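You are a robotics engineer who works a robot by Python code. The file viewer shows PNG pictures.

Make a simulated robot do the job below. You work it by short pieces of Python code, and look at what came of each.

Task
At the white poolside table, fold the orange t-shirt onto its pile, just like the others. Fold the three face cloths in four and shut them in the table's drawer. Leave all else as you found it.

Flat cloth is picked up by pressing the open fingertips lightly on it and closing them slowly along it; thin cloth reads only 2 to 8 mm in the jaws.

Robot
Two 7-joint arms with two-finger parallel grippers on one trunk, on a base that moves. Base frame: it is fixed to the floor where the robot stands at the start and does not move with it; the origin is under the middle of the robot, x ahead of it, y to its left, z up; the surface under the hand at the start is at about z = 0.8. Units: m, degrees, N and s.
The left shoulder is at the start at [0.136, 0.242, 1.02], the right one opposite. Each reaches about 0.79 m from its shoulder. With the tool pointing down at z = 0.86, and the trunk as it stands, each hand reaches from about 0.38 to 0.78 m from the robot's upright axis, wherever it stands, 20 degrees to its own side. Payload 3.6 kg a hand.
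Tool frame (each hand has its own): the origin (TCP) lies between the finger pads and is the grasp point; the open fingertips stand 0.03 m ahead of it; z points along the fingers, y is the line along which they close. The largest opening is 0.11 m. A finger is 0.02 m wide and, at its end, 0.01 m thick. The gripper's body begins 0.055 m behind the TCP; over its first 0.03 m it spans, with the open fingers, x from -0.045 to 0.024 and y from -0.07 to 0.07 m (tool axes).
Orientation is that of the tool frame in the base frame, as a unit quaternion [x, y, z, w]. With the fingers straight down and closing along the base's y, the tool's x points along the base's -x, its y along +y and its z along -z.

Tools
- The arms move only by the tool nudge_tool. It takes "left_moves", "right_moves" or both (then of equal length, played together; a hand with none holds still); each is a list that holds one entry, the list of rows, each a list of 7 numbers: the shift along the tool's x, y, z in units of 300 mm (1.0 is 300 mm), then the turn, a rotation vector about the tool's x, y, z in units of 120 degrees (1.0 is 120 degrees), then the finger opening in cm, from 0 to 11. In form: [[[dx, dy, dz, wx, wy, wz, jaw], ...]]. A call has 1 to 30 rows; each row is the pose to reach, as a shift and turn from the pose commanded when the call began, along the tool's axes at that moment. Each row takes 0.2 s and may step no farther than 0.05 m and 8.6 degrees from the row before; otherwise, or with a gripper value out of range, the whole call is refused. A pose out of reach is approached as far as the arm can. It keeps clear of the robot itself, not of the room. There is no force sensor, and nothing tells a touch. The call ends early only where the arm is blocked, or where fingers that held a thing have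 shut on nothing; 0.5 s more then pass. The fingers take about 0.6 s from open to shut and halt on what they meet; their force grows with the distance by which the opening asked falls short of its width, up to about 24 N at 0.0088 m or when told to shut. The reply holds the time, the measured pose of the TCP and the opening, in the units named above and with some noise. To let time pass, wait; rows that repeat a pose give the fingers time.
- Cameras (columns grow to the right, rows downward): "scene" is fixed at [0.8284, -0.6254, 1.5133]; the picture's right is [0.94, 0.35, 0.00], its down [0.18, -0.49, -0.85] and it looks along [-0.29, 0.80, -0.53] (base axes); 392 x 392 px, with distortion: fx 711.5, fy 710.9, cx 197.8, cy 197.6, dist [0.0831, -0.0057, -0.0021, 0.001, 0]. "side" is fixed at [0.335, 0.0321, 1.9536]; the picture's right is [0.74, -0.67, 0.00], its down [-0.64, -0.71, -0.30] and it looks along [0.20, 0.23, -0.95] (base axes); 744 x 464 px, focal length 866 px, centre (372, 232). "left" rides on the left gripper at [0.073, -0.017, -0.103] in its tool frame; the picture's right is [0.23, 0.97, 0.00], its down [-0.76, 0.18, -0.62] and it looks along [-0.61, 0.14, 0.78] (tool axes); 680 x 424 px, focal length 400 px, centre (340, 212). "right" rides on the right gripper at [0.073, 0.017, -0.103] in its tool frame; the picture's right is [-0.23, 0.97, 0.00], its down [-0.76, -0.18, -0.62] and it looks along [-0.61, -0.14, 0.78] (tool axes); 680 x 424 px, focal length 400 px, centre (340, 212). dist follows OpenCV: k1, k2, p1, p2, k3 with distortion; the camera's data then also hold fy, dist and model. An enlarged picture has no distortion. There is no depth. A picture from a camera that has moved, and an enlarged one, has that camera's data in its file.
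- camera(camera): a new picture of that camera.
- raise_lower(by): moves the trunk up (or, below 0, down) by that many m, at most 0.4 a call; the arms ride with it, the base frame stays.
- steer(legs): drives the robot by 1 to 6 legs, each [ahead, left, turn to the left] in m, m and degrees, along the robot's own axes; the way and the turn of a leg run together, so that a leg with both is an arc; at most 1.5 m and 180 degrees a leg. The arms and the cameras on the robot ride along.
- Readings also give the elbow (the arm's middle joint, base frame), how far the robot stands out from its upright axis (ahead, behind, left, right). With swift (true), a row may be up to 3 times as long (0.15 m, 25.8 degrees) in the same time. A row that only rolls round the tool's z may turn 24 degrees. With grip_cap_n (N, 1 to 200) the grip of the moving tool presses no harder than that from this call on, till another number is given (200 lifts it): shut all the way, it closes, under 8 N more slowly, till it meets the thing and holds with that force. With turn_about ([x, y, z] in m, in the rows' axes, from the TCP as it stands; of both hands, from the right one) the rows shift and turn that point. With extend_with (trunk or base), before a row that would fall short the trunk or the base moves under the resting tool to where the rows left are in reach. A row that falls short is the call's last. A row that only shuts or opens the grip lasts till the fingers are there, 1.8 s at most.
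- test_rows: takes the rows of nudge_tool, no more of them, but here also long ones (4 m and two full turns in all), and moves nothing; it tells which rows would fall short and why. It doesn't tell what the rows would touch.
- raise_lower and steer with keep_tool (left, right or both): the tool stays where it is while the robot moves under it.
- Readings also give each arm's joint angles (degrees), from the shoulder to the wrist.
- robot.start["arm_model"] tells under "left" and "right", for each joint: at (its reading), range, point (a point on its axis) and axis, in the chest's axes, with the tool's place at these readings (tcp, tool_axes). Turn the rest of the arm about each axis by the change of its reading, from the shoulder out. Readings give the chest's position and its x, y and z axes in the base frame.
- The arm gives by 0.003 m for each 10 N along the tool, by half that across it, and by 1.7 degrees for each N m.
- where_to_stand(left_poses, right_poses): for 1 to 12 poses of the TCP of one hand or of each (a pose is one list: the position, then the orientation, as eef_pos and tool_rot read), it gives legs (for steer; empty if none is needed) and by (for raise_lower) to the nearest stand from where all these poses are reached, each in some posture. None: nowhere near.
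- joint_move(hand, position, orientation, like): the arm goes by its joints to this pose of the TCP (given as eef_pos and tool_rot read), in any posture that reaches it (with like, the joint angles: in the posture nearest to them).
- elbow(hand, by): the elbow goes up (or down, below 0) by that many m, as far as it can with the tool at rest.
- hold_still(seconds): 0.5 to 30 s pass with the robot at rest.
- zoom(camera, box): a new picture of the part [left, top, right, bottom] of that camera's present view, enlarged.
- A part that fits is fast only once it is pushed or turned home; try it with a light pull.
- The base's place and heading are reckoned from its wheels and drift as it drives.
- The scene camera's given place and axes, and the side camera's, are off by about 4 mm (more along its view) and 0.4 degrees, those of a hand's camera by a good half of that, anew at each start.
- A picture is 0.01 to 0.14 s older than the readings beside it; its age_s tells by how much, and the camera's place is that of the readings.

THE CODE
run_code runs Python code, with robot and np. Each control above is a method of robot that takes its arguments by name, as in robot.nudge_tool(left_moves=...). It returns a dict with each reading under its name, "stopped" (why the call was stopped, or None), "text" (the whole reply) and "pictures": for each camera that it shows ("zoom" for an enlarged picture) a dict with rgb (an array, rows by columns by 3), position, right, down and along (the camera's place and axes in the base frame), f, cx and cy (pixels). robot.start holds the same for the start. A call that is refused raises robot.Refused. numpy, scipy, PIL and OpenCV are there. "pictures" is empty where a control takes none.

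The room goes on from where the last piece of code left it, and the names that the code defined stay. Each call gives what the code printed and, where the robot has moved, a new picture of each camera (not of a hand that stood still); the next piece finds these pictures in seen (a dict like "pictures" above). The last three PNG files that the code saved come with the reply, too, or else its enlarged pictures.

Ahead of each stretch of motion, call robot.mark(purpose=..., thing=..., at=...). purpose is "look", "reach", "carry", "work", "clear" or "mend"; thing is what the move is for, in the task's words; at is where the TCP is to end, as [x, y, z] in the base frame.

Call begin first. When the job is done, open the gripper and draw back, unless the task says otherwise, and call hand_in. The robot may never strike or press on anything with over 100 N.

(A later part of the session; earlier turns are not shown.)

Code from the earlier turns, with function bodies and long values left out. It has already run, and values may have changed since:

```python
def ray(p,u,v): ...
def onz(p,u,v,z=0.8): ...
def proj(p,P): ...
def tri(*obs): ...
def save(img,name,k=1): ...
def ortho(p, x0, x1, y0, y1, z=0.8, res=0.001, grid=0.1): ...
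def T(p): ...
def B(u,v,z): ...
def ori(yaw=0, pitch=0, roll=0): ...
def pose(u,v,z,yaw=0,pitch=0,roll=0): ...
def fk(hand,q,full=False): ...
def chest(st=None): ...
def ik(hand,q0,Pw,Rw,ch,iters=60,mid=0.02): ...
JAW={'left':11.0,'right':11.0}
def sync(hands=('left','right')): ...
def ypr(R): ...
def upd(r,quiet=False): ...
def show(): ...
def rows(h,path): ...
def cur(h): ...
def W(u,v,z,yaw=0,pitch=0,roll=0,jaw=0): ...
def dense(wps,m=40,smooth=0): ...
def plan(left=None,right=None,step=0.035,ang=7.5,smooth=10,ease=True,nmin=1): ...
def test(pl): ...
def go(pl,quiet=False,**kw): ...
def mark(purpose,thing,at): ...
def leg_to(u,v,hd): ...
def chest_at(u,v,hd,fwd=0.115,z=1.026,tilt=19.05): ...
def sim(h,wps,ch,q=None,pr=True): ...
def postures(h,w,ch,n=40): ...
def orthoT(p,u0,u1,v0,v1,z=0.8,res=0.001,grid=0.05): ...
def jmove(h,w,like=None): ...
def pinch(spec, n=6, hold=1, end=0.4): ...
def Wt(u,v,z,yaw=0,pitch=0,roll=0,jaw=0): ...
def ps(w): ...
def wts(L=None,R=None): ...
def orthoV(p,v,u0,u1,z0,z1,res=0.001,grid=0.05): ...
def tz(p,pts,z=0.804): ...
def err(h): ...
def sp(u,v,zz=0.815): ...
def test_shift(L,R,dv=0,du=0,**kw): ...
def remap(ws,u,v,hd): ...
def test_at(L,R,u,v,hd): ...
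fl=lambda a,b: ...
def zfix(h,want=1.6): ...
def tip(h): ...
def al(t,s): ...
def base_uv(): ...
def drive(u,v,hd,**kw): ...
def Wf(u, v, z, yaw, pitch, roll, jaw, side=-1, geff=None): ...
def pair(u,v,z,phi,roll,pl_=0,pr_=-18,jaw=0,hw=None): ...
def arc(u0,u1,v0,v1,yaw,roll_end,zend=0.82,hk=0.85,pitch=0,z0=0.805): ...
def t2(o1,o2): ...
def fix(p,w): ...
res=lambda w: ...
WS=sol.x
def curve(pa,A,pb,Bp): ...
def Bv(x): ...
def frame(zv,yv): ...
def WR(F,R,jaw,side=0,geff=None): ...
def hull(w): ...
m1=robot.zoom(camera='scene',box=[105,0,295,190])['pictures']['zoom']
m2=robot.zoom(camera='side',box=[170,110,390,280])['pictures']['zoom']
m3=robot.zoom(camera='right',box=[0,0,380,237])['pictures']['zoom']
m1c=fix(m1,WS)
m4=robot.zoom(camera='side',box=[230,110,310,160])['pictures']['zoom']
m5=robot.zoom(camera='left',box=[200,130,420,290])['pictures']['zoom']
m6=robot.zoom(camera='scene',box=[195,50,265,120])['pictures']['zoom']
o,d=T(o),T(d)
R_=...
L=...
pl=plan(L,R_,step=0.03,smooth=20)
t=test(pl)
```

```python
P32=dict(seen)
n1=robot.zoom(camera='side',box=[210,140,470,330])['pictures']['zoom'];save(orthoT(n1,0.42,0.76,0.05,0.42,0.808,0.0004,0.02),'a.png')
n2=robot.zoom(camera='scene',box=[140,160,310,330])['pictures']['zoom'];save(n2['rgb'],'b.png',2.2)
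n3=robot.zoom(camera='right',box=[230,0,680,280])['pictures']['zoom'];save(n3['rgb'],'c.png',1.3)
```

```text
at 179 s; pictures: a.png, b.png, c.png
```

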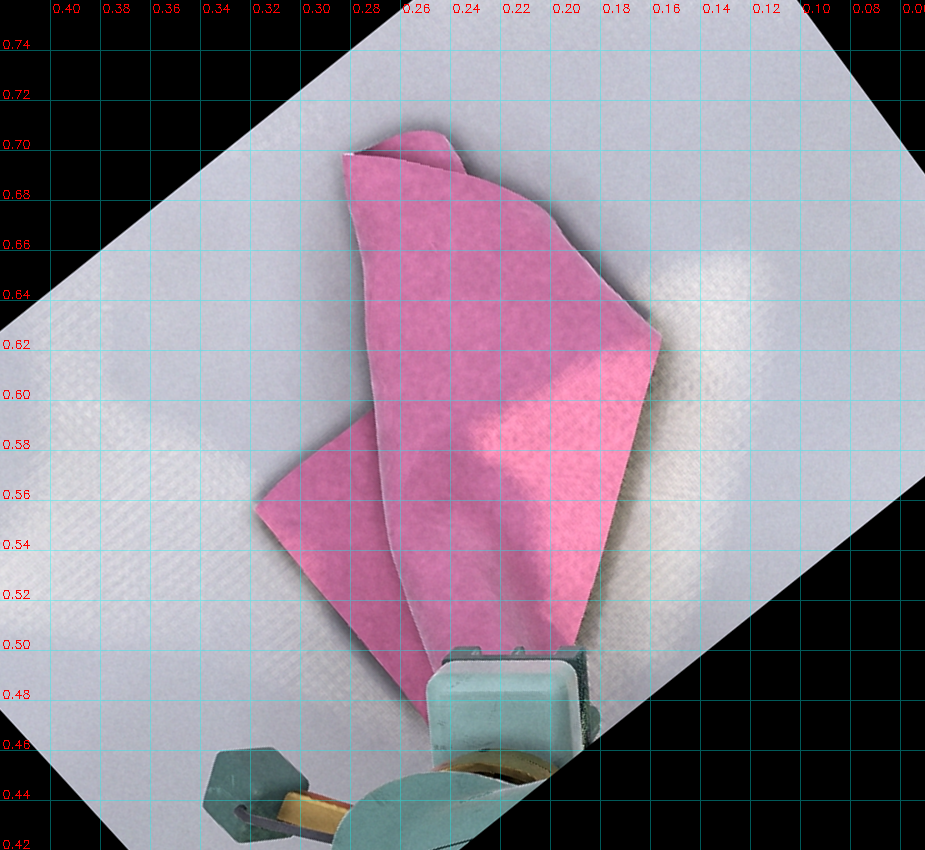

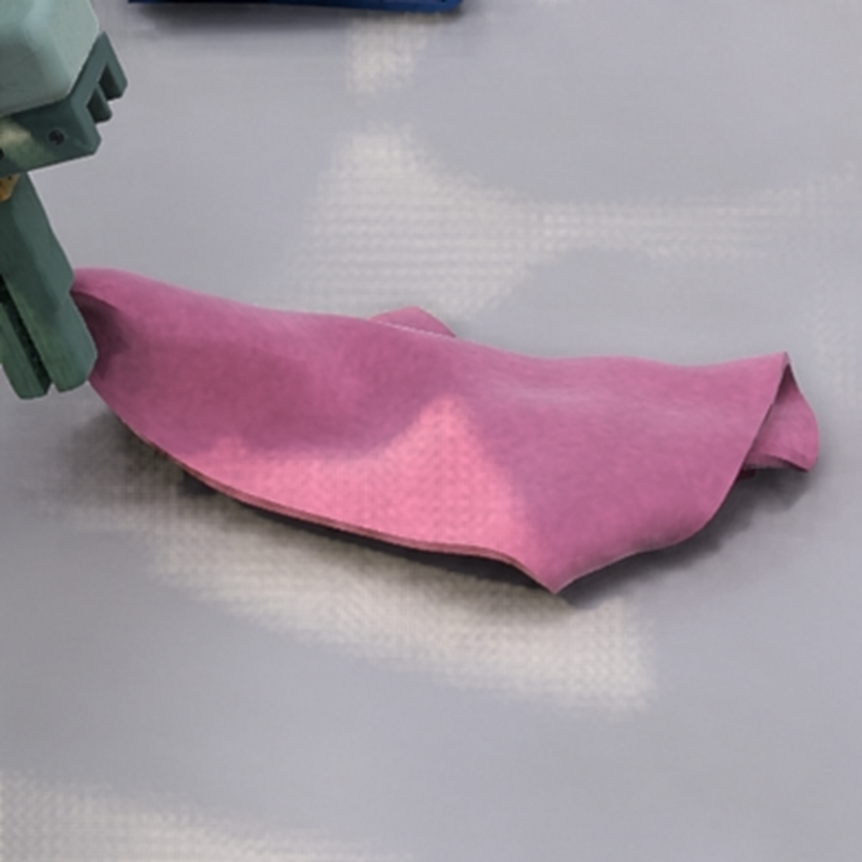

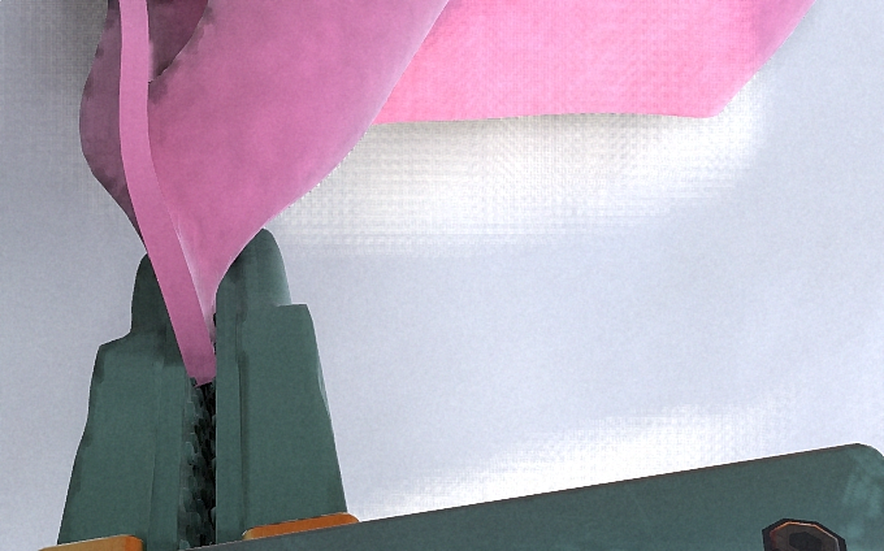

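```python
A_=np.array([0.561,0.314]);ea=np.array([-0.79,-0.62]);en=np.array([0.62,-0.79])
C=A_+0.02*ea+0.04*en
L=[Wt(0.575,0.34,0.88,-130,0,-4,4.6),Wf(C[0]-0.004,C[1]+0.005,0.838,-143,0,-6,4.6,side=1)]
pl=plan(L,None,smooth=20,ang=8.2)
t=test(pl)
if 'short' not in t['text']:
    mark('reach','pink face cloth',L[-1][0]);r=go(pl)
```

```text
n 9 every row is in reach
left uvz [0.5504 0.2952 0.8654] ypr [-143.1    0.1   -6. ] gap 0.0475 err [ 0.1 -0.6 -0. ] q [114.8, 20.4, -91.6, 100.1, 124.6, -101.5, -31.8]
right uvz [0.4485 0.1748 0.8826] ypr [-90.1  -0.1 -22. ] gap 0.0029 err [-0.3 -0.2 -0.2] q [118.2, 30.3, -90.2, 138.3, -140.1, 114.8, -20.3]
base uv [0.0231 0.2627] hd 0.0 chest [0.1384 0.2653 1.0297] t 181.5
at 182 s; pictures: scene, left, side
```

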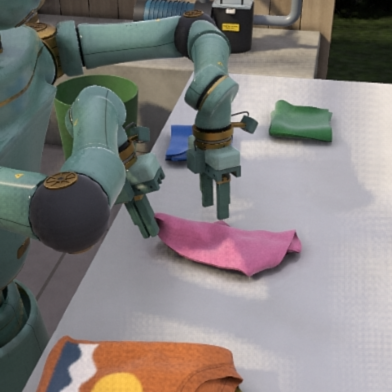

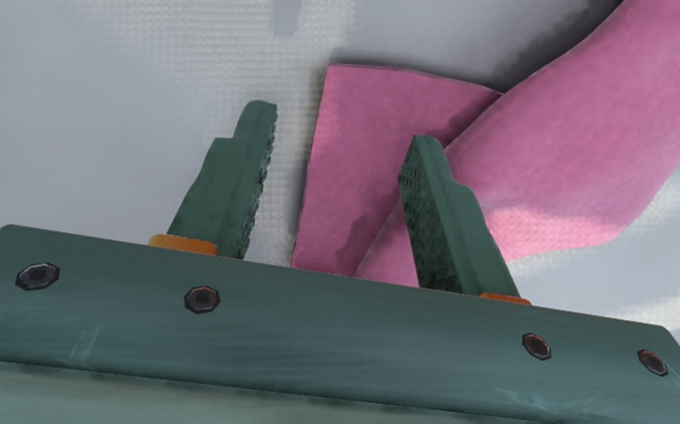

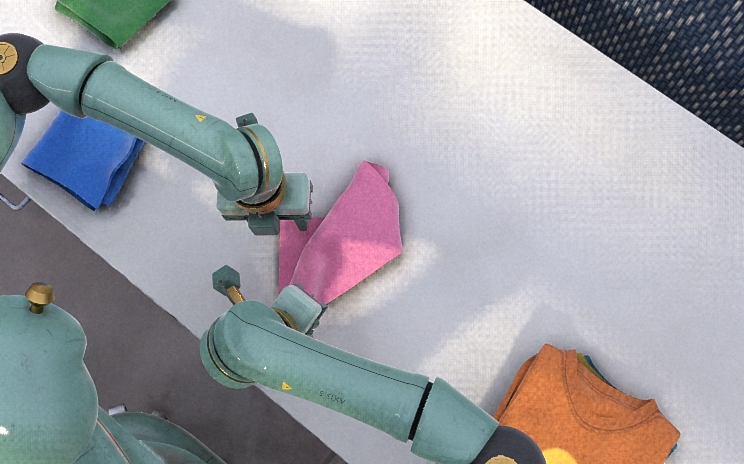

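```python
P33=dict(seen)
tz(P33['left'],[(327,66),(312,140),(291,266),(410,70),(502,94)],0.807)
for zz in(0.825,0.835): tz(P33['left'],[(502,95),(448,147),(385,222)],zz)
```

```text
(327, 66) [0.5635 0.3092 0.807 ]
(312, 140) [0.5368 0.2887 0.807 ]
(291, 266) [0.4725 0.236  0.807 ]
(410, 70) [0.5878 0.2854 0.807 ]
(502, 94) [0.6125 0.2491 0.807 ]
(502, 95) [0.61   0.2614 0.825 ]
(448, 147) [0.5825 0.2556 0.825 ]
(385, 222) [0.5387 0.2402 0.825 ]
(502, 95) [0.6088 0.2684 0.835 ]
(448, 147) [0.5832 0.263  0.835 ]
(385, 222) [0.5425 0.2487 0.835 ]
at 182 s; pictures: none, as the robot has not moved
```

```python
A_=np.array([0.5635,0.309]);ea=np.array([-0.78,-0.625]);en=np.array([0.625,-0.78])
C=A_+0.02*ea+0.037*en
wl=Wf(C[0],C[1],0.8042,-141.5,0,-4,4.4,side=1)
r=go(plan([Wf(C[0]-0.002,C[1]+0.003,0.815,-141.5,0,-4,4.4,side=1),wl],None,step=0.013))
if err('left')>0.5:
    zc_=0.8042+(err('left')-2.0)/1000
    seq=[(3.7,-4.5),(3.0,-5.5),(2.3,-7),(1.6,-9),(0.8,-12),(0,-13)]
    pl={'left':[Wf(C[0],C[1],zc_,-141.5,0,ro,j,side=1,geff=max(j,0.6)) for j,ro in seq]}
    mark('work','pink face cloth',pl['left'][-1][0]);r=go(pl)
    k=robot.zoom(camera='left',box=[220,40,480,240])
```

```text
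left uvz [0.5555 0.2862 0.8344] ypr [-141.8   -0.1   -3.9] gap 0.0446 err [-0.6 -0.2  1.8] q [111.7, 17.4, -93.5, 96.3, 121.8, -100.7, -31.7]
right uvz [0.4479 0.175  0.8831] ypr [-90.1  -0.1 -22. ] gap 0.0029 err [-0.9 -0.   0.3] q [118.2, 30.2, -90.2, 138.3, -140.2, 114.8, -20.3]
base uv [0.0231 0.2627] hd 0.0 chest [0.1378 0.2655 1.0298] t 182.6
left uvz [0.5651 0.2751 0.8344] ypr [-141.7    0.1  -12.6] gap 0.0047 err [ 0.1 -0.1  1.8] q [108.3, 20.0, -90.1, 99.9, 111.7, -94.0, -33.0]
right uvz [0.4479 0.1751 0.883 ] ypr [-90.1  -0.1 -22. ] gap 0.0029 err [-0.8  0.1  0.2] q [118.2, 30.3, -90.2, 138.3, -140.1, 114.8, -20.3]
base uv [0.0231 0.2627] hd 0.0 chest [0.1379 0.2655 1.0297] t 184.1
at 184 s; pictures: scene, left, side, 311_zoom.png
```

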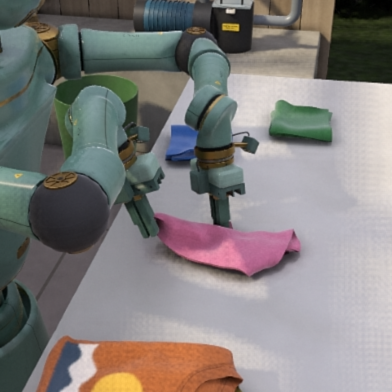

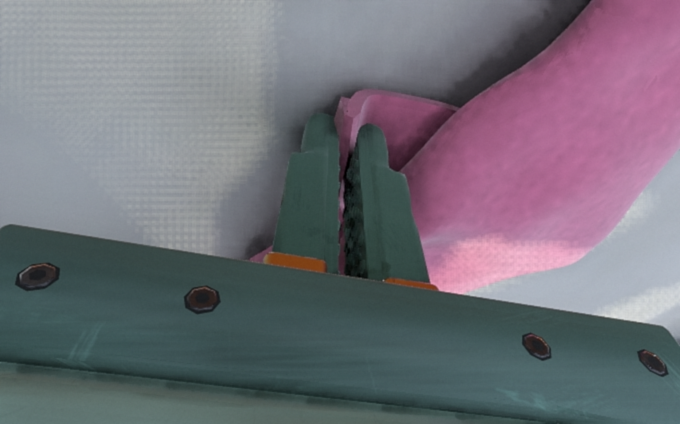

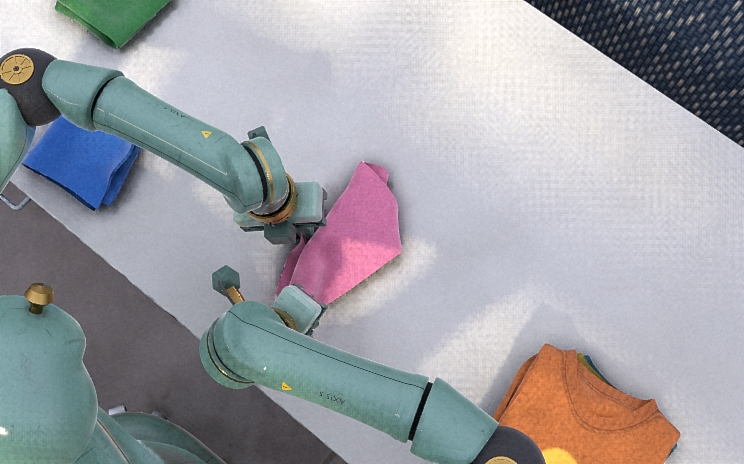

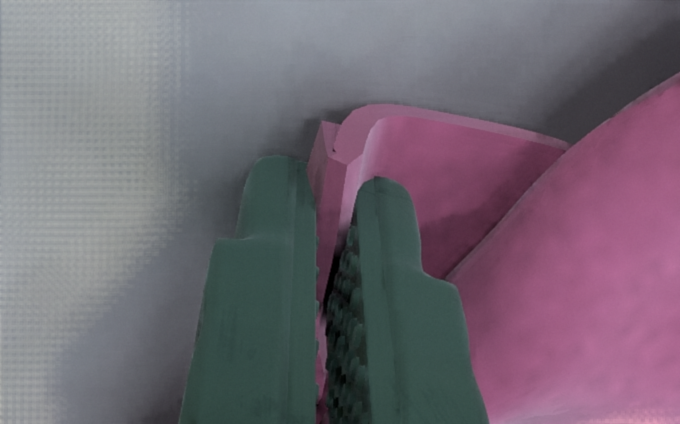

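```python
L=[Wt(0.565,0.29,0.87,-130,0,-16),Wt(0.58,0.33,0.97,-108,0,-30),Wt(0.63,0.355,1.07,-94,0,-42),Wt(0.69,0.36,1.11,-90,0,-45)]
R_=[Wt(0.475,0.172,0.89,-94,0,-24),Wt(0.545,0.168,0.97,-96,0,-33),Wt(0.625,0.18,1.065,-92,0,-42),Wt(0.69,0.183,1.10,-90,0,-45)]
pl=plan(L,R_,step=0.03,smooth=20)
print([round(np.linalg.norm((a[0]+a[1].apply([0,0,.02]))-(b[0]+b[1].apply([0,0,.015]))),3) for a,b in zip(pl['left'],pl['right'])])
t=test(pl)
if 'short' not in t['text']:
    mark('work','pink face cloth',L[-1][0]);r=go(pl)
```

```text
[np.float64(0.157), np.float64(0.154), np.float64(0.153), np.float64(0.154), np.float64(0.157), np.float64(0.161), np.float64(0.165), np.float64(0.169), np.float64(0.171), np.float64(0.173), np.float64(0.175), np.float64(0.176), np.float64(0.177), np.float64(0.177)]
n 14 every row is in reach
left uvz [0.6687 0.3595 1.1318] ypr [-90.1   0.1 -45. ] gap 0.0047 err [-0.1 -0.5  0.6] q [140.4, 23.8, -88.3, 88.1, 110.4, -103.6, 7.0]
right uvz [0.6689 0.1827 1.1214] ypr [-90.1   0.2 -44.9] gap 0.0029 err [ 0.1 -0.3  0.2] q [138.4, 22.3, -87.1, 88.4, -137.3, 105.1, -57.1]
base uv [0.0231 0.2627] hd 0.0 chest [0.1382 0.2653 1.0295] t 187.4
at 187 s; pictures: scene, right, left, side
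```

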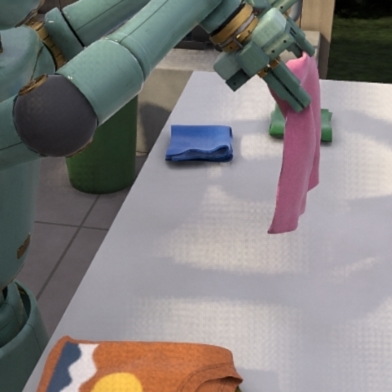

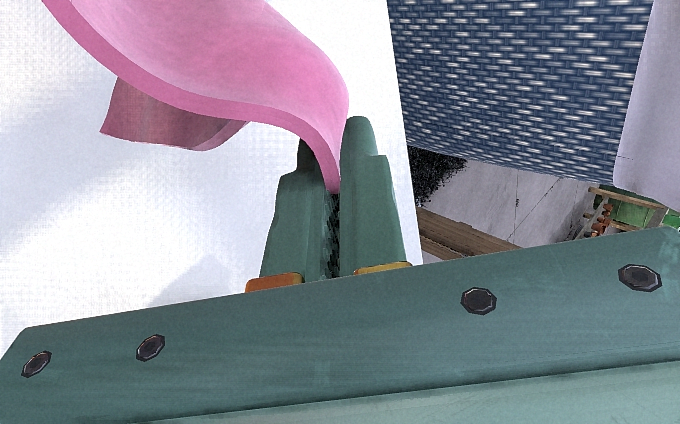

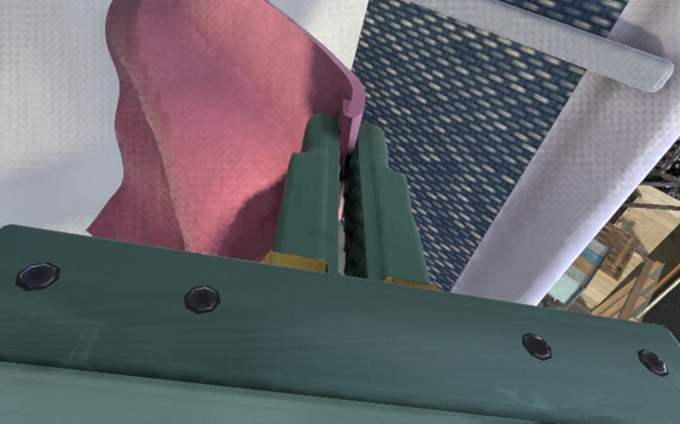

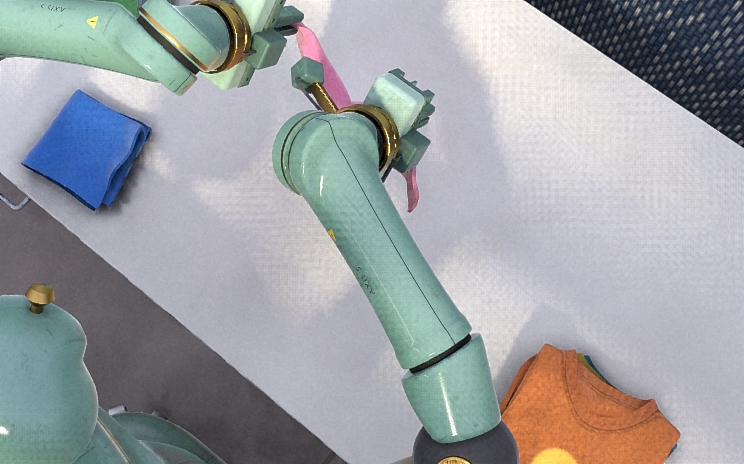

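```python
P34=dict(seen)
q1=robot.zoom(camera='scene',box=[190,35,392,237])['pictures']['zoom'];save(q1['rgb'],'a.png',2.2)
q2=robot.zoom(camera='side',box=[250,0,490,220])['pictures']['zoom'];save(q2['rgb'],'b.png',1.4)
q3=robot.zoom(camera='right',box=[20,0,380,224])['pictures']['zoom'];save(q3['rgb'],'c.png',1.3)
sc=fix(P34['scene'],WS)
print('B',*t2((P34['right'],100,133),(P34['left'],88,231)),*t2((P34['right'],100,133),(sc,268,233)),*t2((P34['side'],410,212),(sc,268,233)))
```

```text
B [0.6499 0.1703 0.9067] [0.0016 0.0016] [0.6526 0.1658 0.8909] [0.0022 0.0022] [0.6539 0.1687 0.889 ] [0.0007 0.0007]
at 190 s; pictures: a.png, b.png, c.png
```

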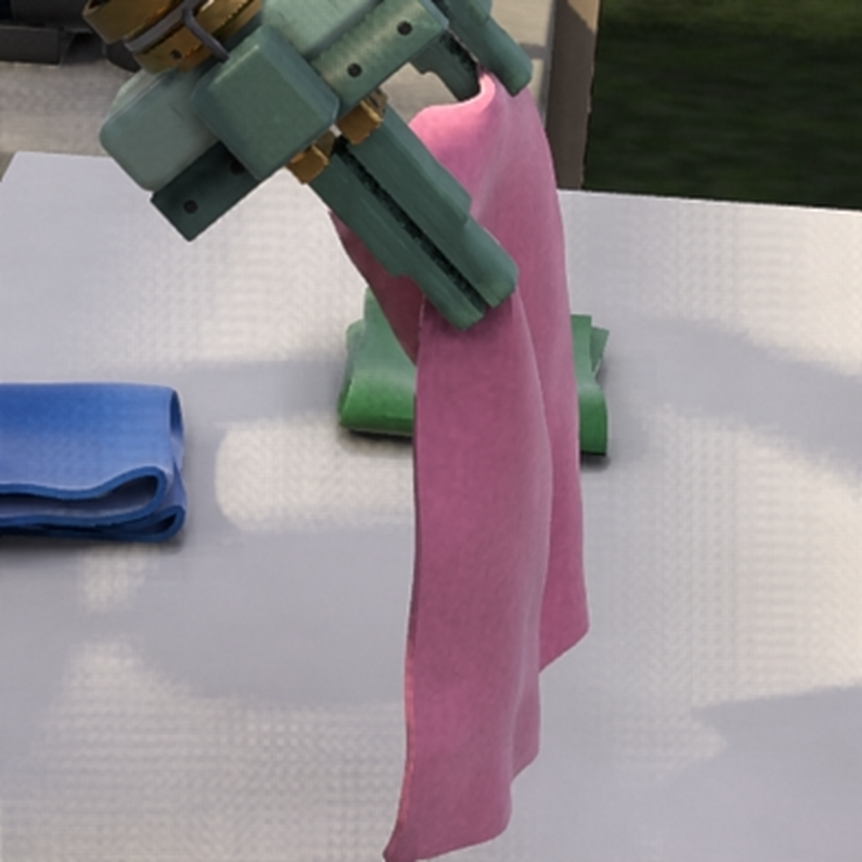

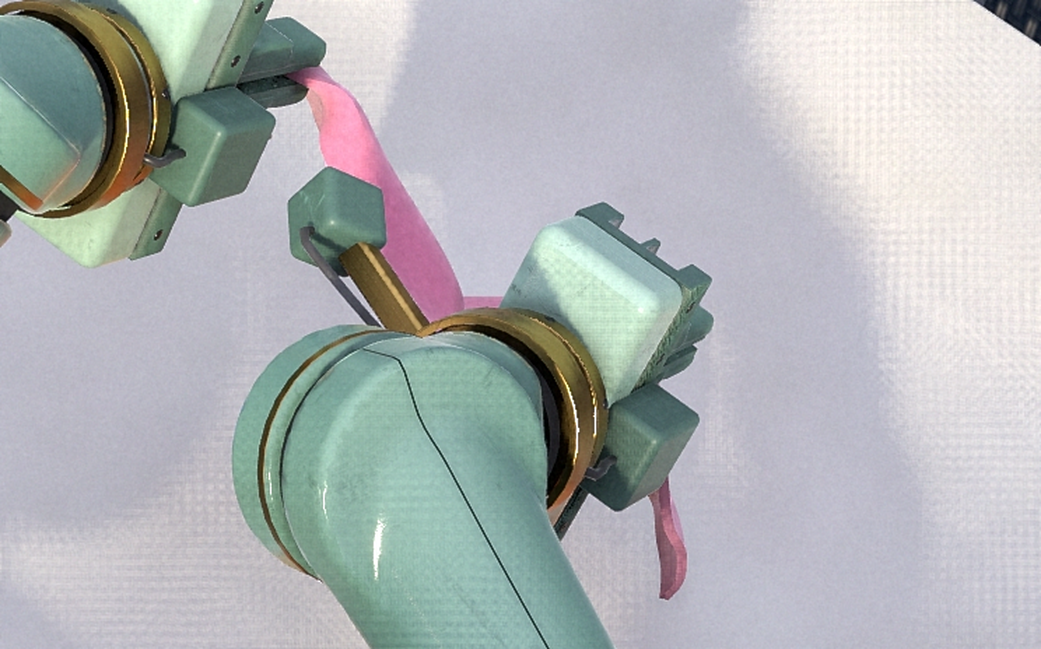

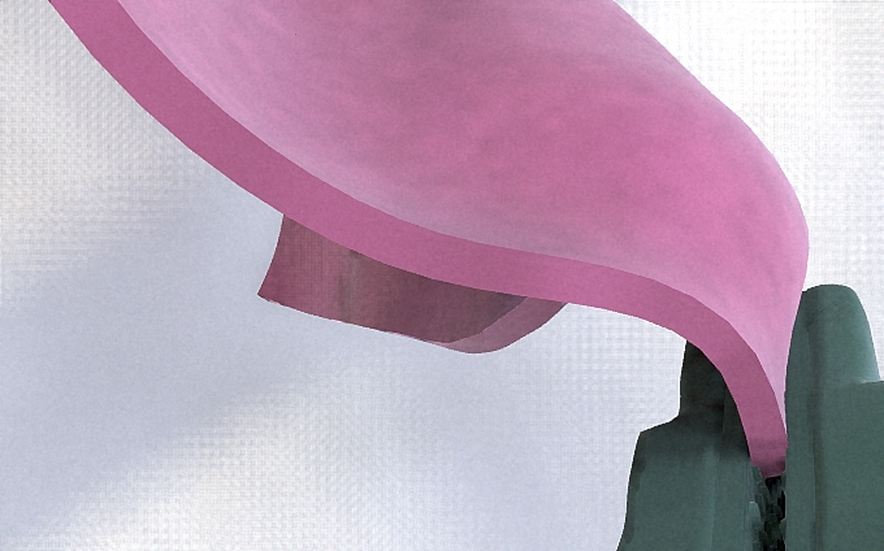

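```python
q1c=fix(q1,WS)
o,d=ray(q1c,588/2.2,632/2.2);o,d=T(o),T(d)
for v in(0.34,0.36,0.38): print('D',o+d*(v-o[1])/d[1])
def curve2(pa,A,pb,Bp):
    Bp=np.array(Bp,float);t=np.linspace(0,len(Bp)-1,200);Bd=np.c_[np.interp(t,range(len(Bp)),Bp[:,0]),np.interp(t,range(len(Bp)),Bp[:,1])]
    for a in A:
        best=min((tri((pa,*a),(pb,*b)) for b in Bd),key=lambda x:x[1][0]);print(a,T(best[0]),round(best[1][0],4))
print('bottom');curve2(q1c,np.array([(505,830),(538,755),(588,632)])/2.2,P34['left'],[(88,231),(110,200),(122,170),(115,125),(118,80),(106,30),(110,0)])
print('top bulge',*t2((q1c,333/2.2,213/2.2),(q3,60/1.3,0)))
print('top',*t2((q1c,410/2.2,125/2.2),(q2,325/1.4,160/1.4)))
o,d=ray(q1c,333/2.2,213/2.2);o,d=T(o),T(d)
for v in(0.24,0.26,0.28): print('bulge',o+d*(v-o[1])/d[1])
```

```text
D [0.7406 0.34   0.8893]
D [0.7411 0.36   0.8779]
D [0.7415 0.38   0.8664]
bottom
[229.5455 377.2727] [0.7148 0.2828 0.8273] 0.0
[244.5455 343.1818] [0.7208 0.3277 0.8341] 0.0048
[267.2727 287.2727] [0.721 0.342 0.88 ] 0.021
top bulge [0.6321 0.2529 1.0981] [0.0036 0.0036]
top [0.6583 0.3335 1.1038] [0.0024 0.0024]
bulge [0.6367 0.24   1.1043]
bulge [0.6351 0.26   1.0961]
bulge [0.6335 0.28   1.0878]
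at 190 s; pictures: none, as the robot has not moved
```

```python
L=[Wt(0.68,0.377,1.105,-90,0,-38)];R_=[Wt(0.68,0.166,1.105,-90,0,-38)]
r=go(plan(L,R_,step=0.008))
q1=robot.zoom(camera='scene',box=[180,40,392,252])['pictures']['zoom'];save(q1['rgb'],'a.png',2)
```

```text
left uvz [0.6624 0.3763 1.1289] ypr [-90.1   0.  -38. ] gap 0.0047 err [ 0.9 -0.7  0.3] q [141.1, 24.8, -88.4, 84.8, 119.3, -107.5, 4.2]
right uvz [0.6618 0.1658 1.1279] ypr [-90.2  -0.1 -37.9] gap 0.0029 err [ 0.2 -0.2 -0.7] q [140.2, 23.0, -87.1, 84.0, -131.2, 109.1, -63.9]
base uv [0.0231 0.2627] hd 0.0 chest [0.1383 0.2651 1.0295] t 190.8
at 191 s; pictures: scene, right, left, side, a.png
```

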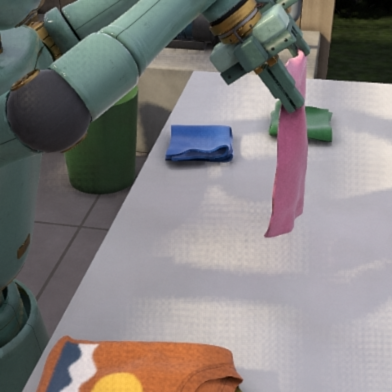

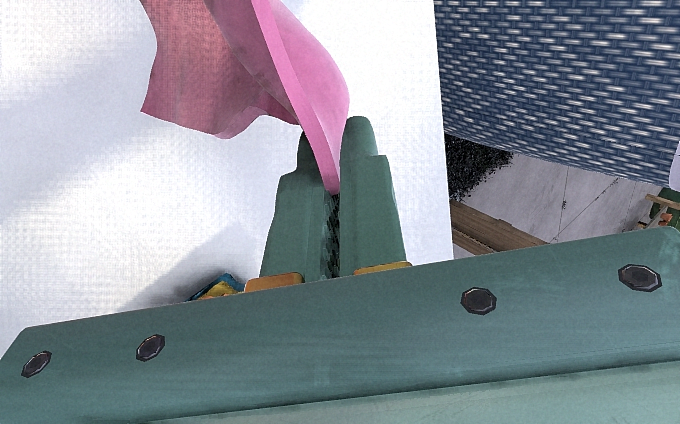

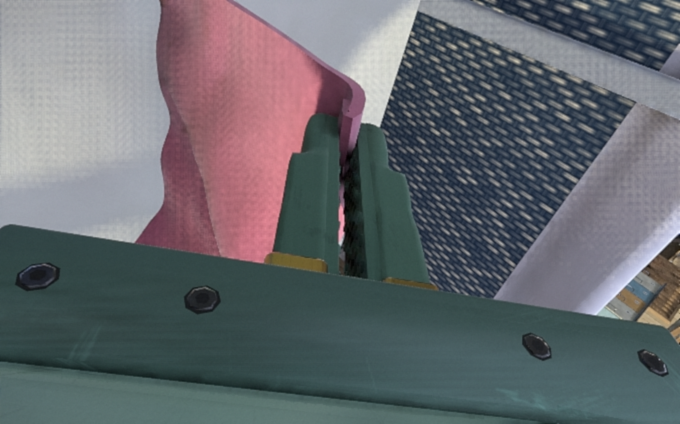

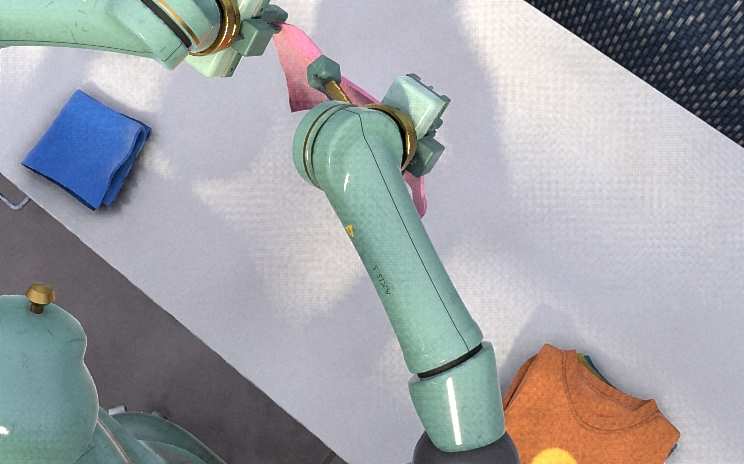

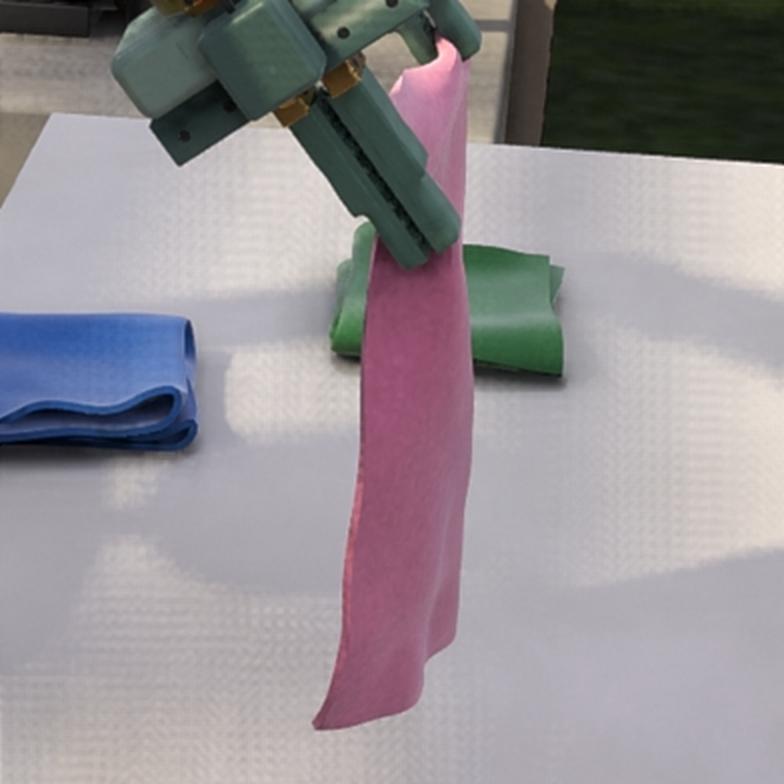

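```python
def both(u,z,roll,vl=0.378,vr=0.165,dz=0.0): return Wt(u,vl,z,-90,0,roll),Wt(u,vr,z+dz,-90,0,roll)
wp=[both(0.50,1.075,-22,dz=-0.005),both(0.47,1.05,-18,dz=-0.012),both(0.505,1.025,-16,dz=-0.012),both(0.58,0.975,-8,dz=-0.012),both(0.665,0.905,0,dz=-0.008)]
pl=plan([w[0] for w in wp],[w[1] for w in wp],step=0.026,smooth=14)
t=test(pl)
if 'short' not in t['text']:
    mark('work','pink face cloth',wp[-1][0][0]);r=go(pl)
```

```text
n 19 every row is in reach
left uvz [0.665  0.3779 0.9348] ypr [-90.2   0.1   0.1] gap 0.0047 err [ 0.  -0.1 -0.2] q [124.1, 17.6, -97.1, 66.4, 142.4, -114.8, -3.7]
right uvz [0.6642 0.1646 0.9265] ypr [-90.1   0.2  -0.5] gap 0.0029 err [-0.8 -0.4 -0.5] q [122.4, 16.5, -95.3, 66.8, -115.9, 114.7, -77.7]
base uv [0.023  0.2627] hd 0.0 chest [0.1387 0.2652 1.0289] t 196.7
at 197 s; pictures: scene, right, left, side
```

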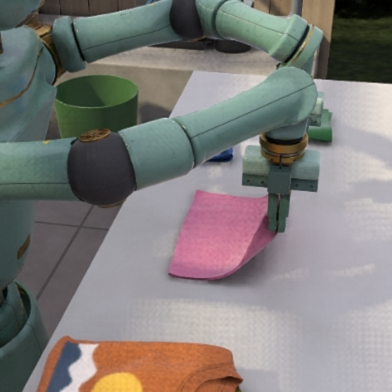

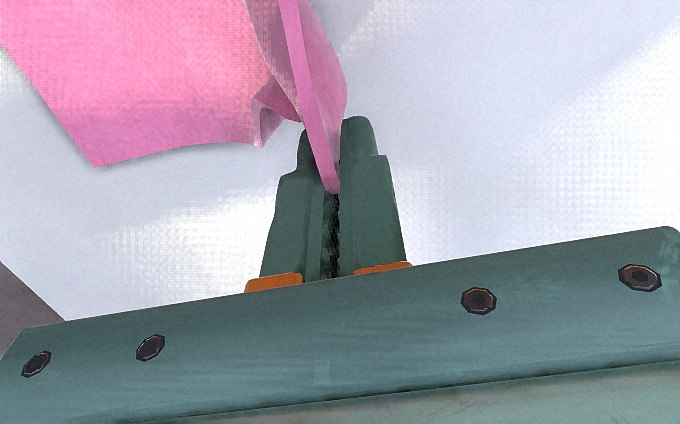

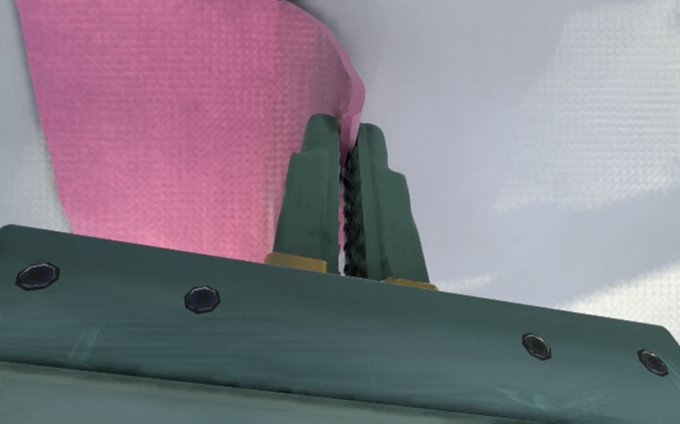

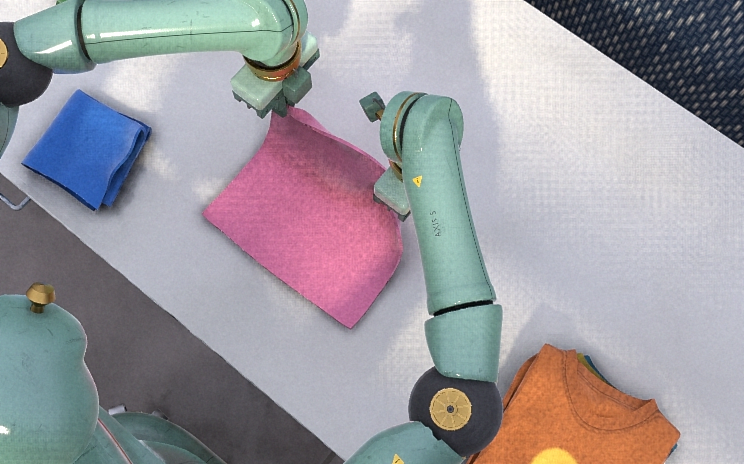

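```python
P35=dict(seen)
s1=robot.zoom(camera='side',box=[160,80,460,340])['pictures']['zoom'];save(orthoT(s1,0.42,0.76,0.08,0.46,0.806,0.0004,0.02),'a.png')
s2=robot.zoom(camera='scene',box=[155,150,305,300])['pictures']['zoom'];save(s2['rgb'],'b.png',2)
print('S');tz(P35['side'],[(203,214),(351,329)],0.806)
print('R');tz(P35['right'],[(94,167),(0,47),(255,145)],0.807)
print('L');tz(P35['left'],[(18,0),(40,120),(74,232)],0.807)
```

```text
S
(203, 214) [0.4941 0.4076 0.806 ]
(351, 329) [0.4973 0.1428 0.806 ]
R
(94, 167) [0.4956 0.1383 0.807 ]
(0, 47) [0.4922 0.2161 0.807 ]
(255, 145) [0.6028 0.1293 0.807 ]
L
(18, 0) [0.4947 0.3699 0.807 ]
(40, 120) [0.4903 0.2998 0.807 ]
(74, 232) [0.4943 0.2052 0.807 ]
at 197 s; pictures: a.png, b.png
```

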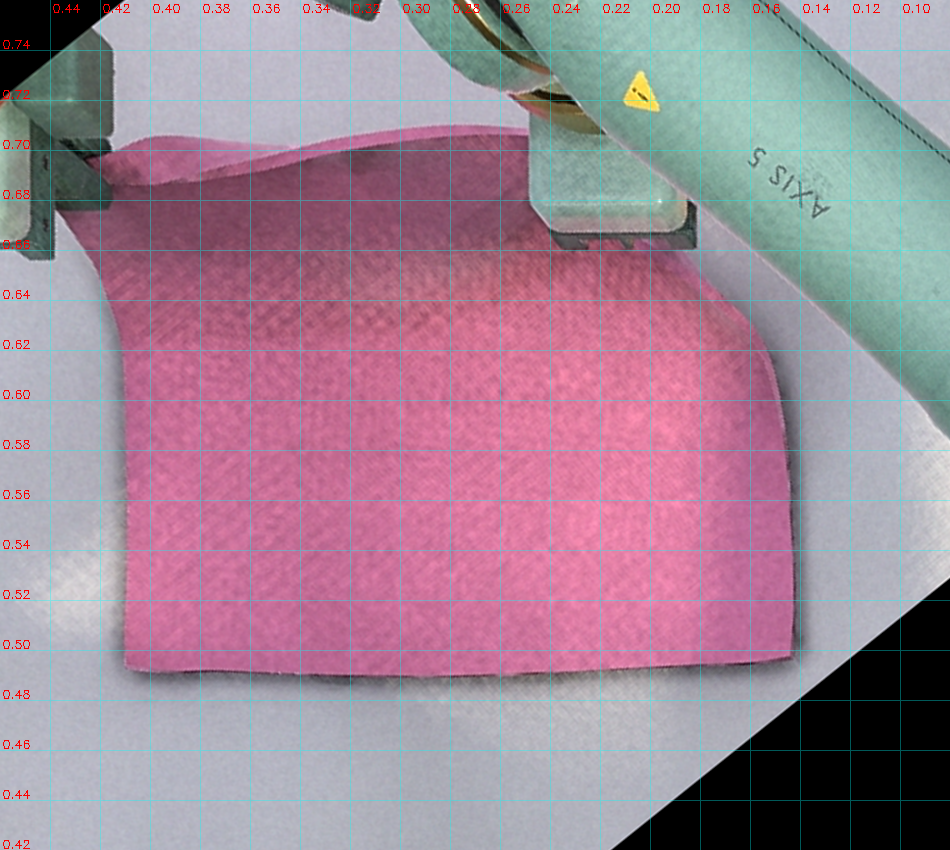

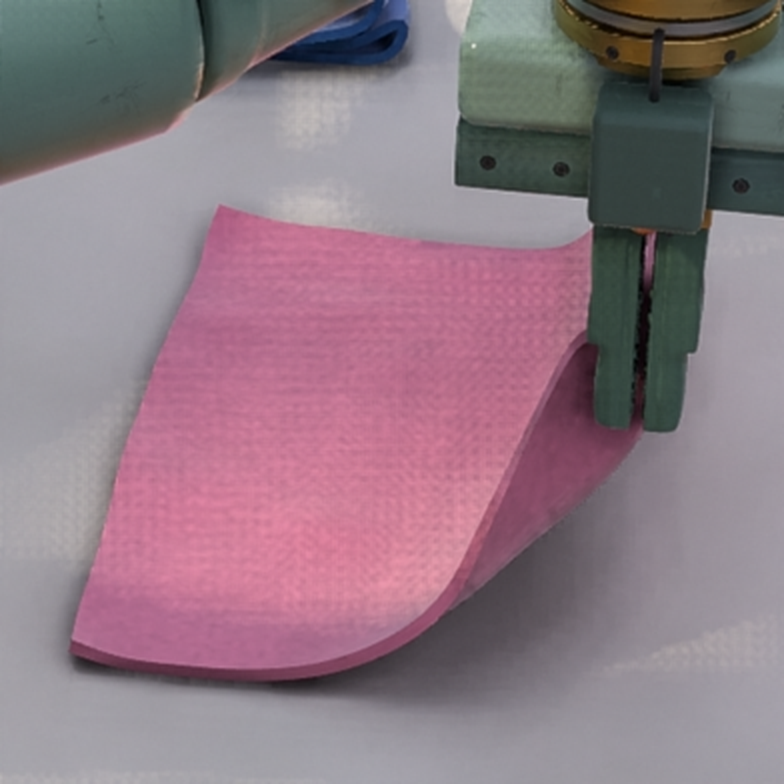

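```python
L=[Wt(0.625,0.382,0.905,-90,0,-8),Wt(0.572,0.385,0.872,-90,0,-18),Wt(0.531,0.386,0.822,-90,0,-26)]
R_=[Wt(0.622,0.161,0.90,-97,8,-8),Wt(0.566,0.158,0.866,-106,12,-18),Wt(0.523,0.155,0.818,-112,12,-26)]
pl=plan(L,R_,step=0.022,smooth=20)
t=test(pl)
if 'short' not in t['text']:
    mark('work','pink face cloth',L[-1][0]);r=go(pl)
    s1=robot.zoom(camera='side',box=[160,80,460,340])['pictures']['zoom'];save(orthoT(s1,0.42,0.7,0.08,0.46,0.809,0.0004,0.02),'a.png')
    s2=robot.zoom(camera='scene',box=[140,160,290,310])['pictures']['zoom'];save(s2['rgb'],'b.png',2)
```

```text
n 10 every row is in reach
left uvz [0.5171 0.3856 0.849 ] ypr [-89.9   0.2 -26.1] gap 0.0047 err [-0.7 -0.4  0. ] q [121.7, 36.4, -104.1, 131.2, 96.8, -97.0, 37.5]
right uvz [0.5123 0.1654 0.8439] ypr [-112.1   11.9  -25.6] gap 0.0029 err [-0.6  0.2 -0.5] q [120.1, 19.5, -103.4, 118.7, -144.6, 123.0, -15.3]
base uv [0.0231 0.2627] hd 0.0 chest [0.1385 0.2652 1.0294] t 199.4
at 199 s; pictures: scene, right, left, side, a.png, b.png
```

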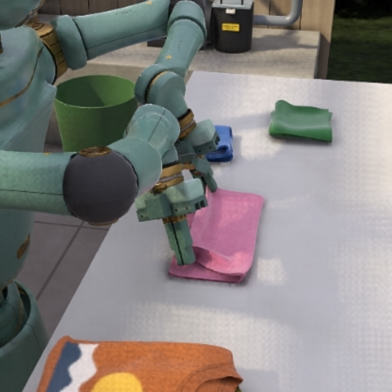

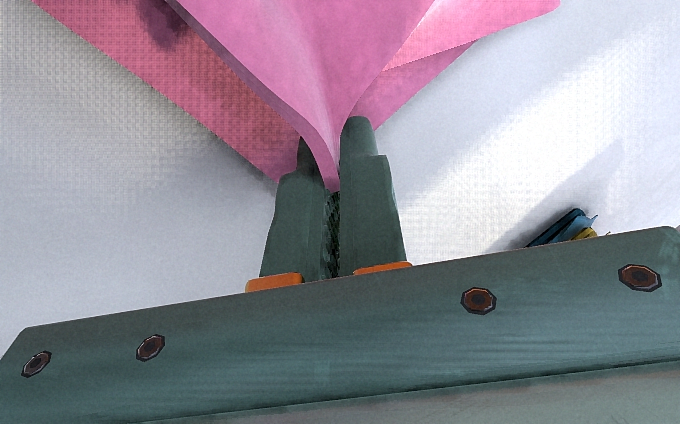

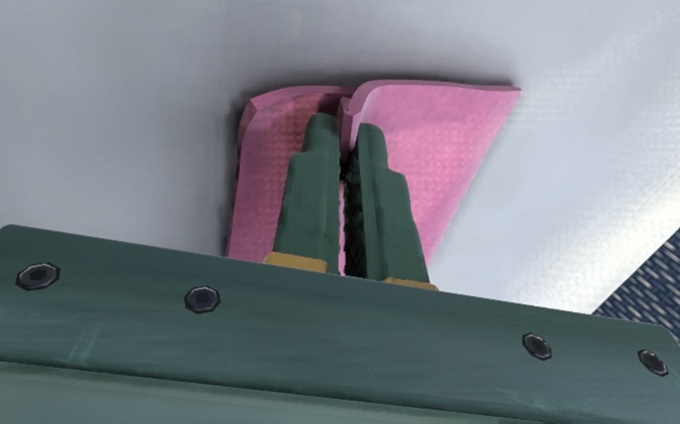

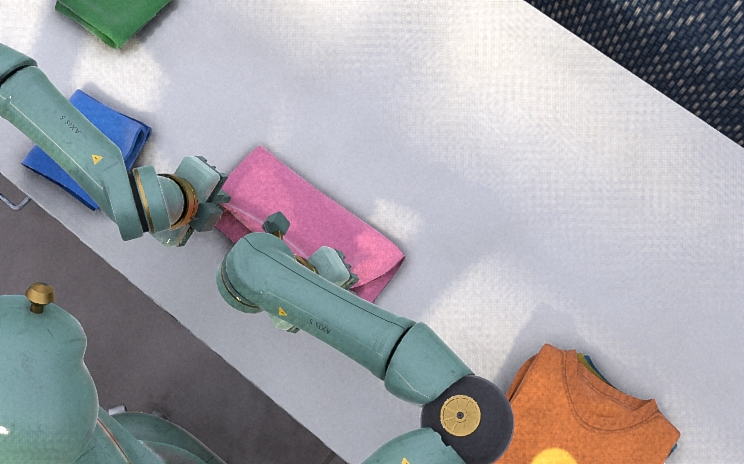

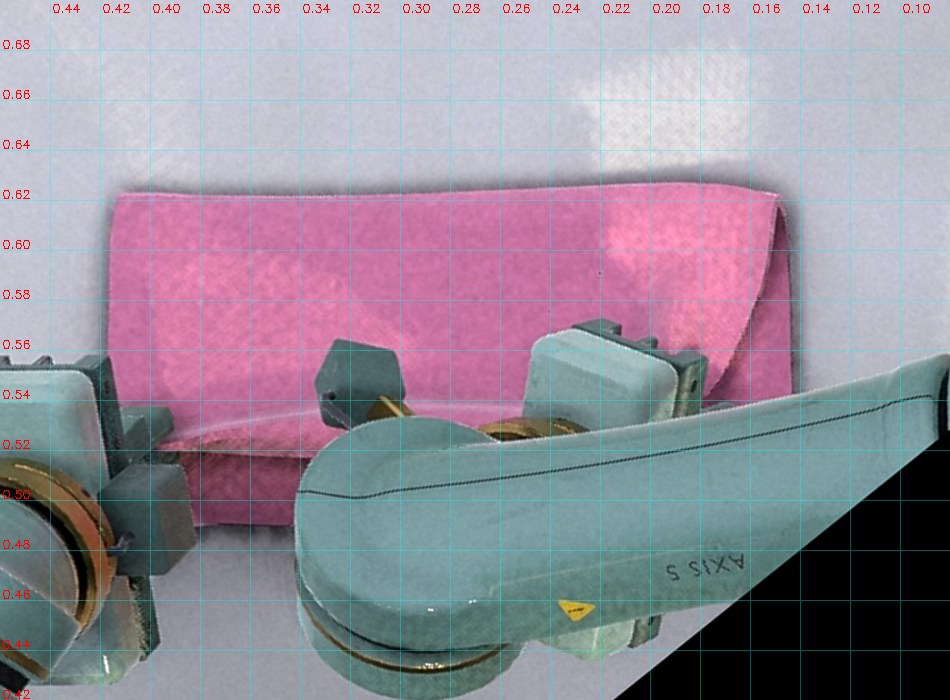

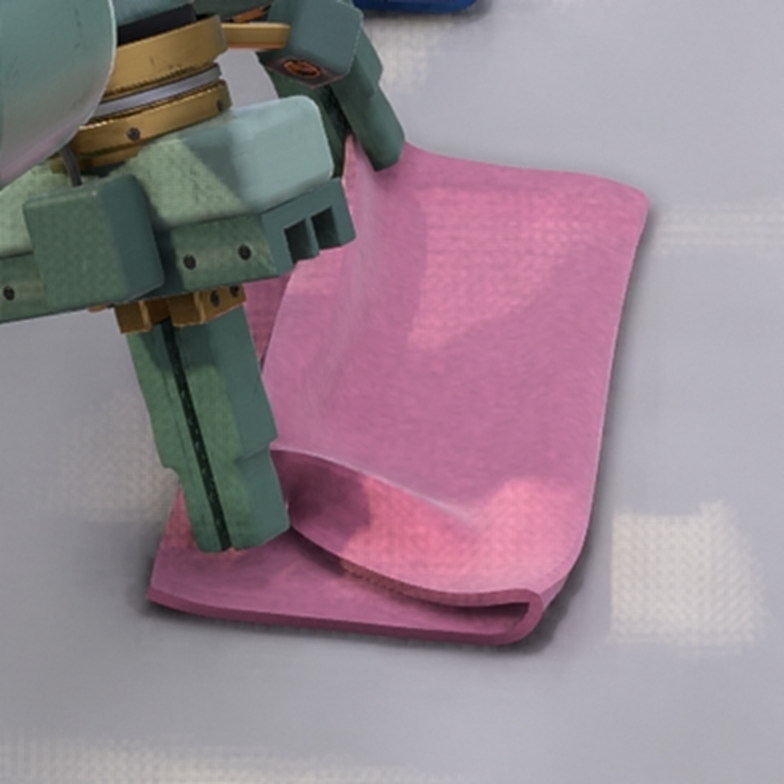

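```python
print(tip('left'), tip('right'), JAW, base_uv())
p=robot.camera(camera='side')['pictures']['side']
save(orthoT(p,0.3,0.9,0.0,0.9,0.805,0.001,True),'a.png',1)
```

```text
[0.531 0.386 0.822] [0.523 0.155 0.818] {'left': 0.0, 'right': 0.0} (np.float64(0.023108295025022412), np.float64(0.2626526731275289), np.float64(0.0))
at 199 s; pictures: a.png
```

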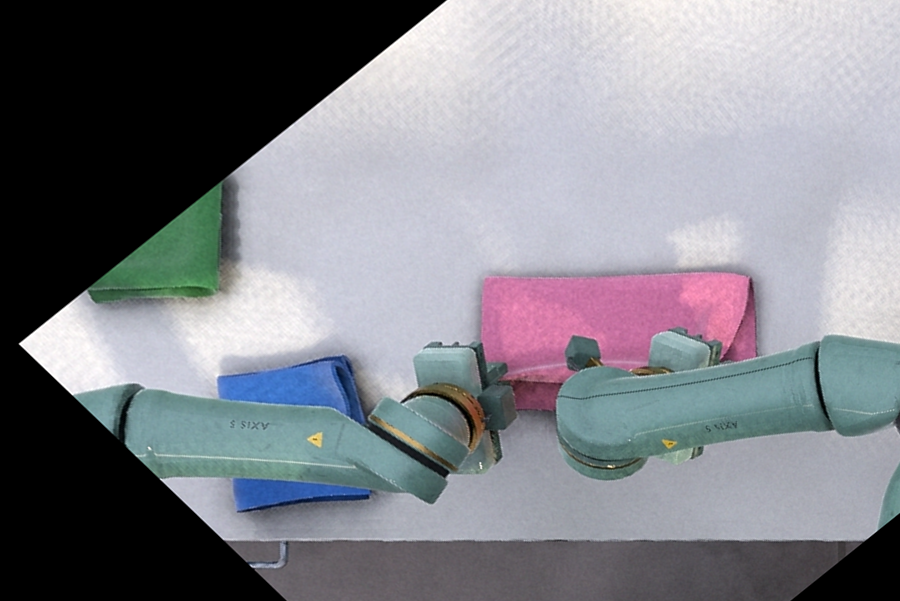

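```python
pl_=robot.camera(camera='left')['pictures']['left'];pr_=robot.camera(camera='right')['pictures']['right']
save(pl_['rgb'],'a.png',1.3);save(pr_['rgb'],'b.png',1.3)
z=robot.zoom(camera='scene',box=[60,140,260,300])['pictures']['zoom'];save(z['rgb'],'c.png',1)
```

```text
at 199 s; pictures: a.png, b.png, c.png
```

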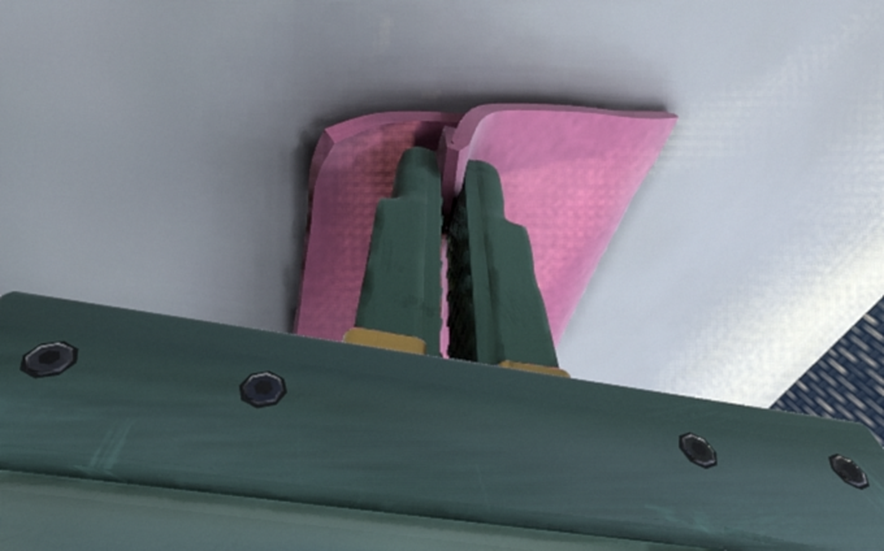

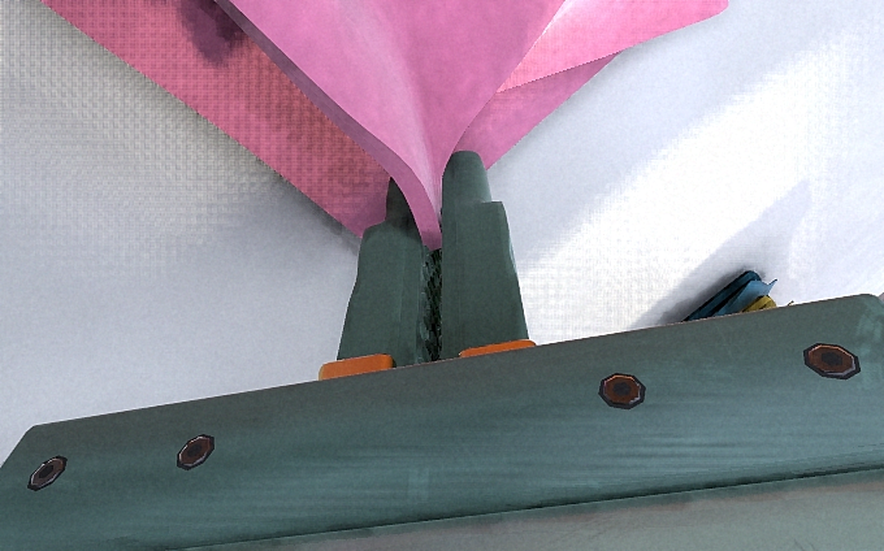

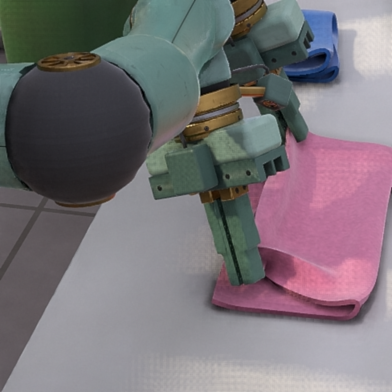

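```python
L=[Wt(0.526,0.386,0.823,-90,0,-24,3.0),Wt(0.498,0.388,0.828,-90,0,-8,3.2),Wt(0.485,0.395,0.855,-90,0,0,3.5),Wt(0.48,0.42,0.895,-90,0,0,4.0)]
R=[Wt(0.517,0.153,0.820,-112,12,-24,3.0),Wt(0.488,0.142,0.826,-112,8,-8,3.2),Wt(0.478,0.135,0.855,-115,4,0,3.5),Wt(0.485,0.125,0.895,-125,0,0,4.5)]
pl=plan(L,R,step=0.02,smooth=8);t=test(pl)
if 'short' not in t['text']:
    mark('clear','pink face cloth',R[-1][0]);go(pl)
    p=robot.camera(camera='side')['pictures']['side']
    save(orthoT(p,0.4,0.75,0.05,0.5,0.81,0.0005,0.05),'a.png',1)
    z=robot.zoom(camera='scene',box=[60,140,260,300])['pictures']['zoom'];save(z['rgb'],'c.png',2)
```

```text
n 8 every row is in reach
left uvz [0.4801 0.419  0.9255] ypr [-90.2   0.1  -0.2] gap 0.04 err [ 0.1 -1.   0.5] q [133.8, 41.9, -100.2, 121.2, 141.9, -104.3, 19.7]
right uvz [0.4848 0.1247 0.9251] ypr [-125.2    0.1    0.3] gap 0.0457 err [-0.2 -0.3  0.1] q [116.1, 39.1, -80.2, 119.0, -120.8, 123.9, -16.6]
base uv [0.0231 0.2627] hd 0.0 chest [0.1387 0.2652 1.0289] t 201.6
at 202 s; pictures: scene, right, left, side, a.png, c.png
```

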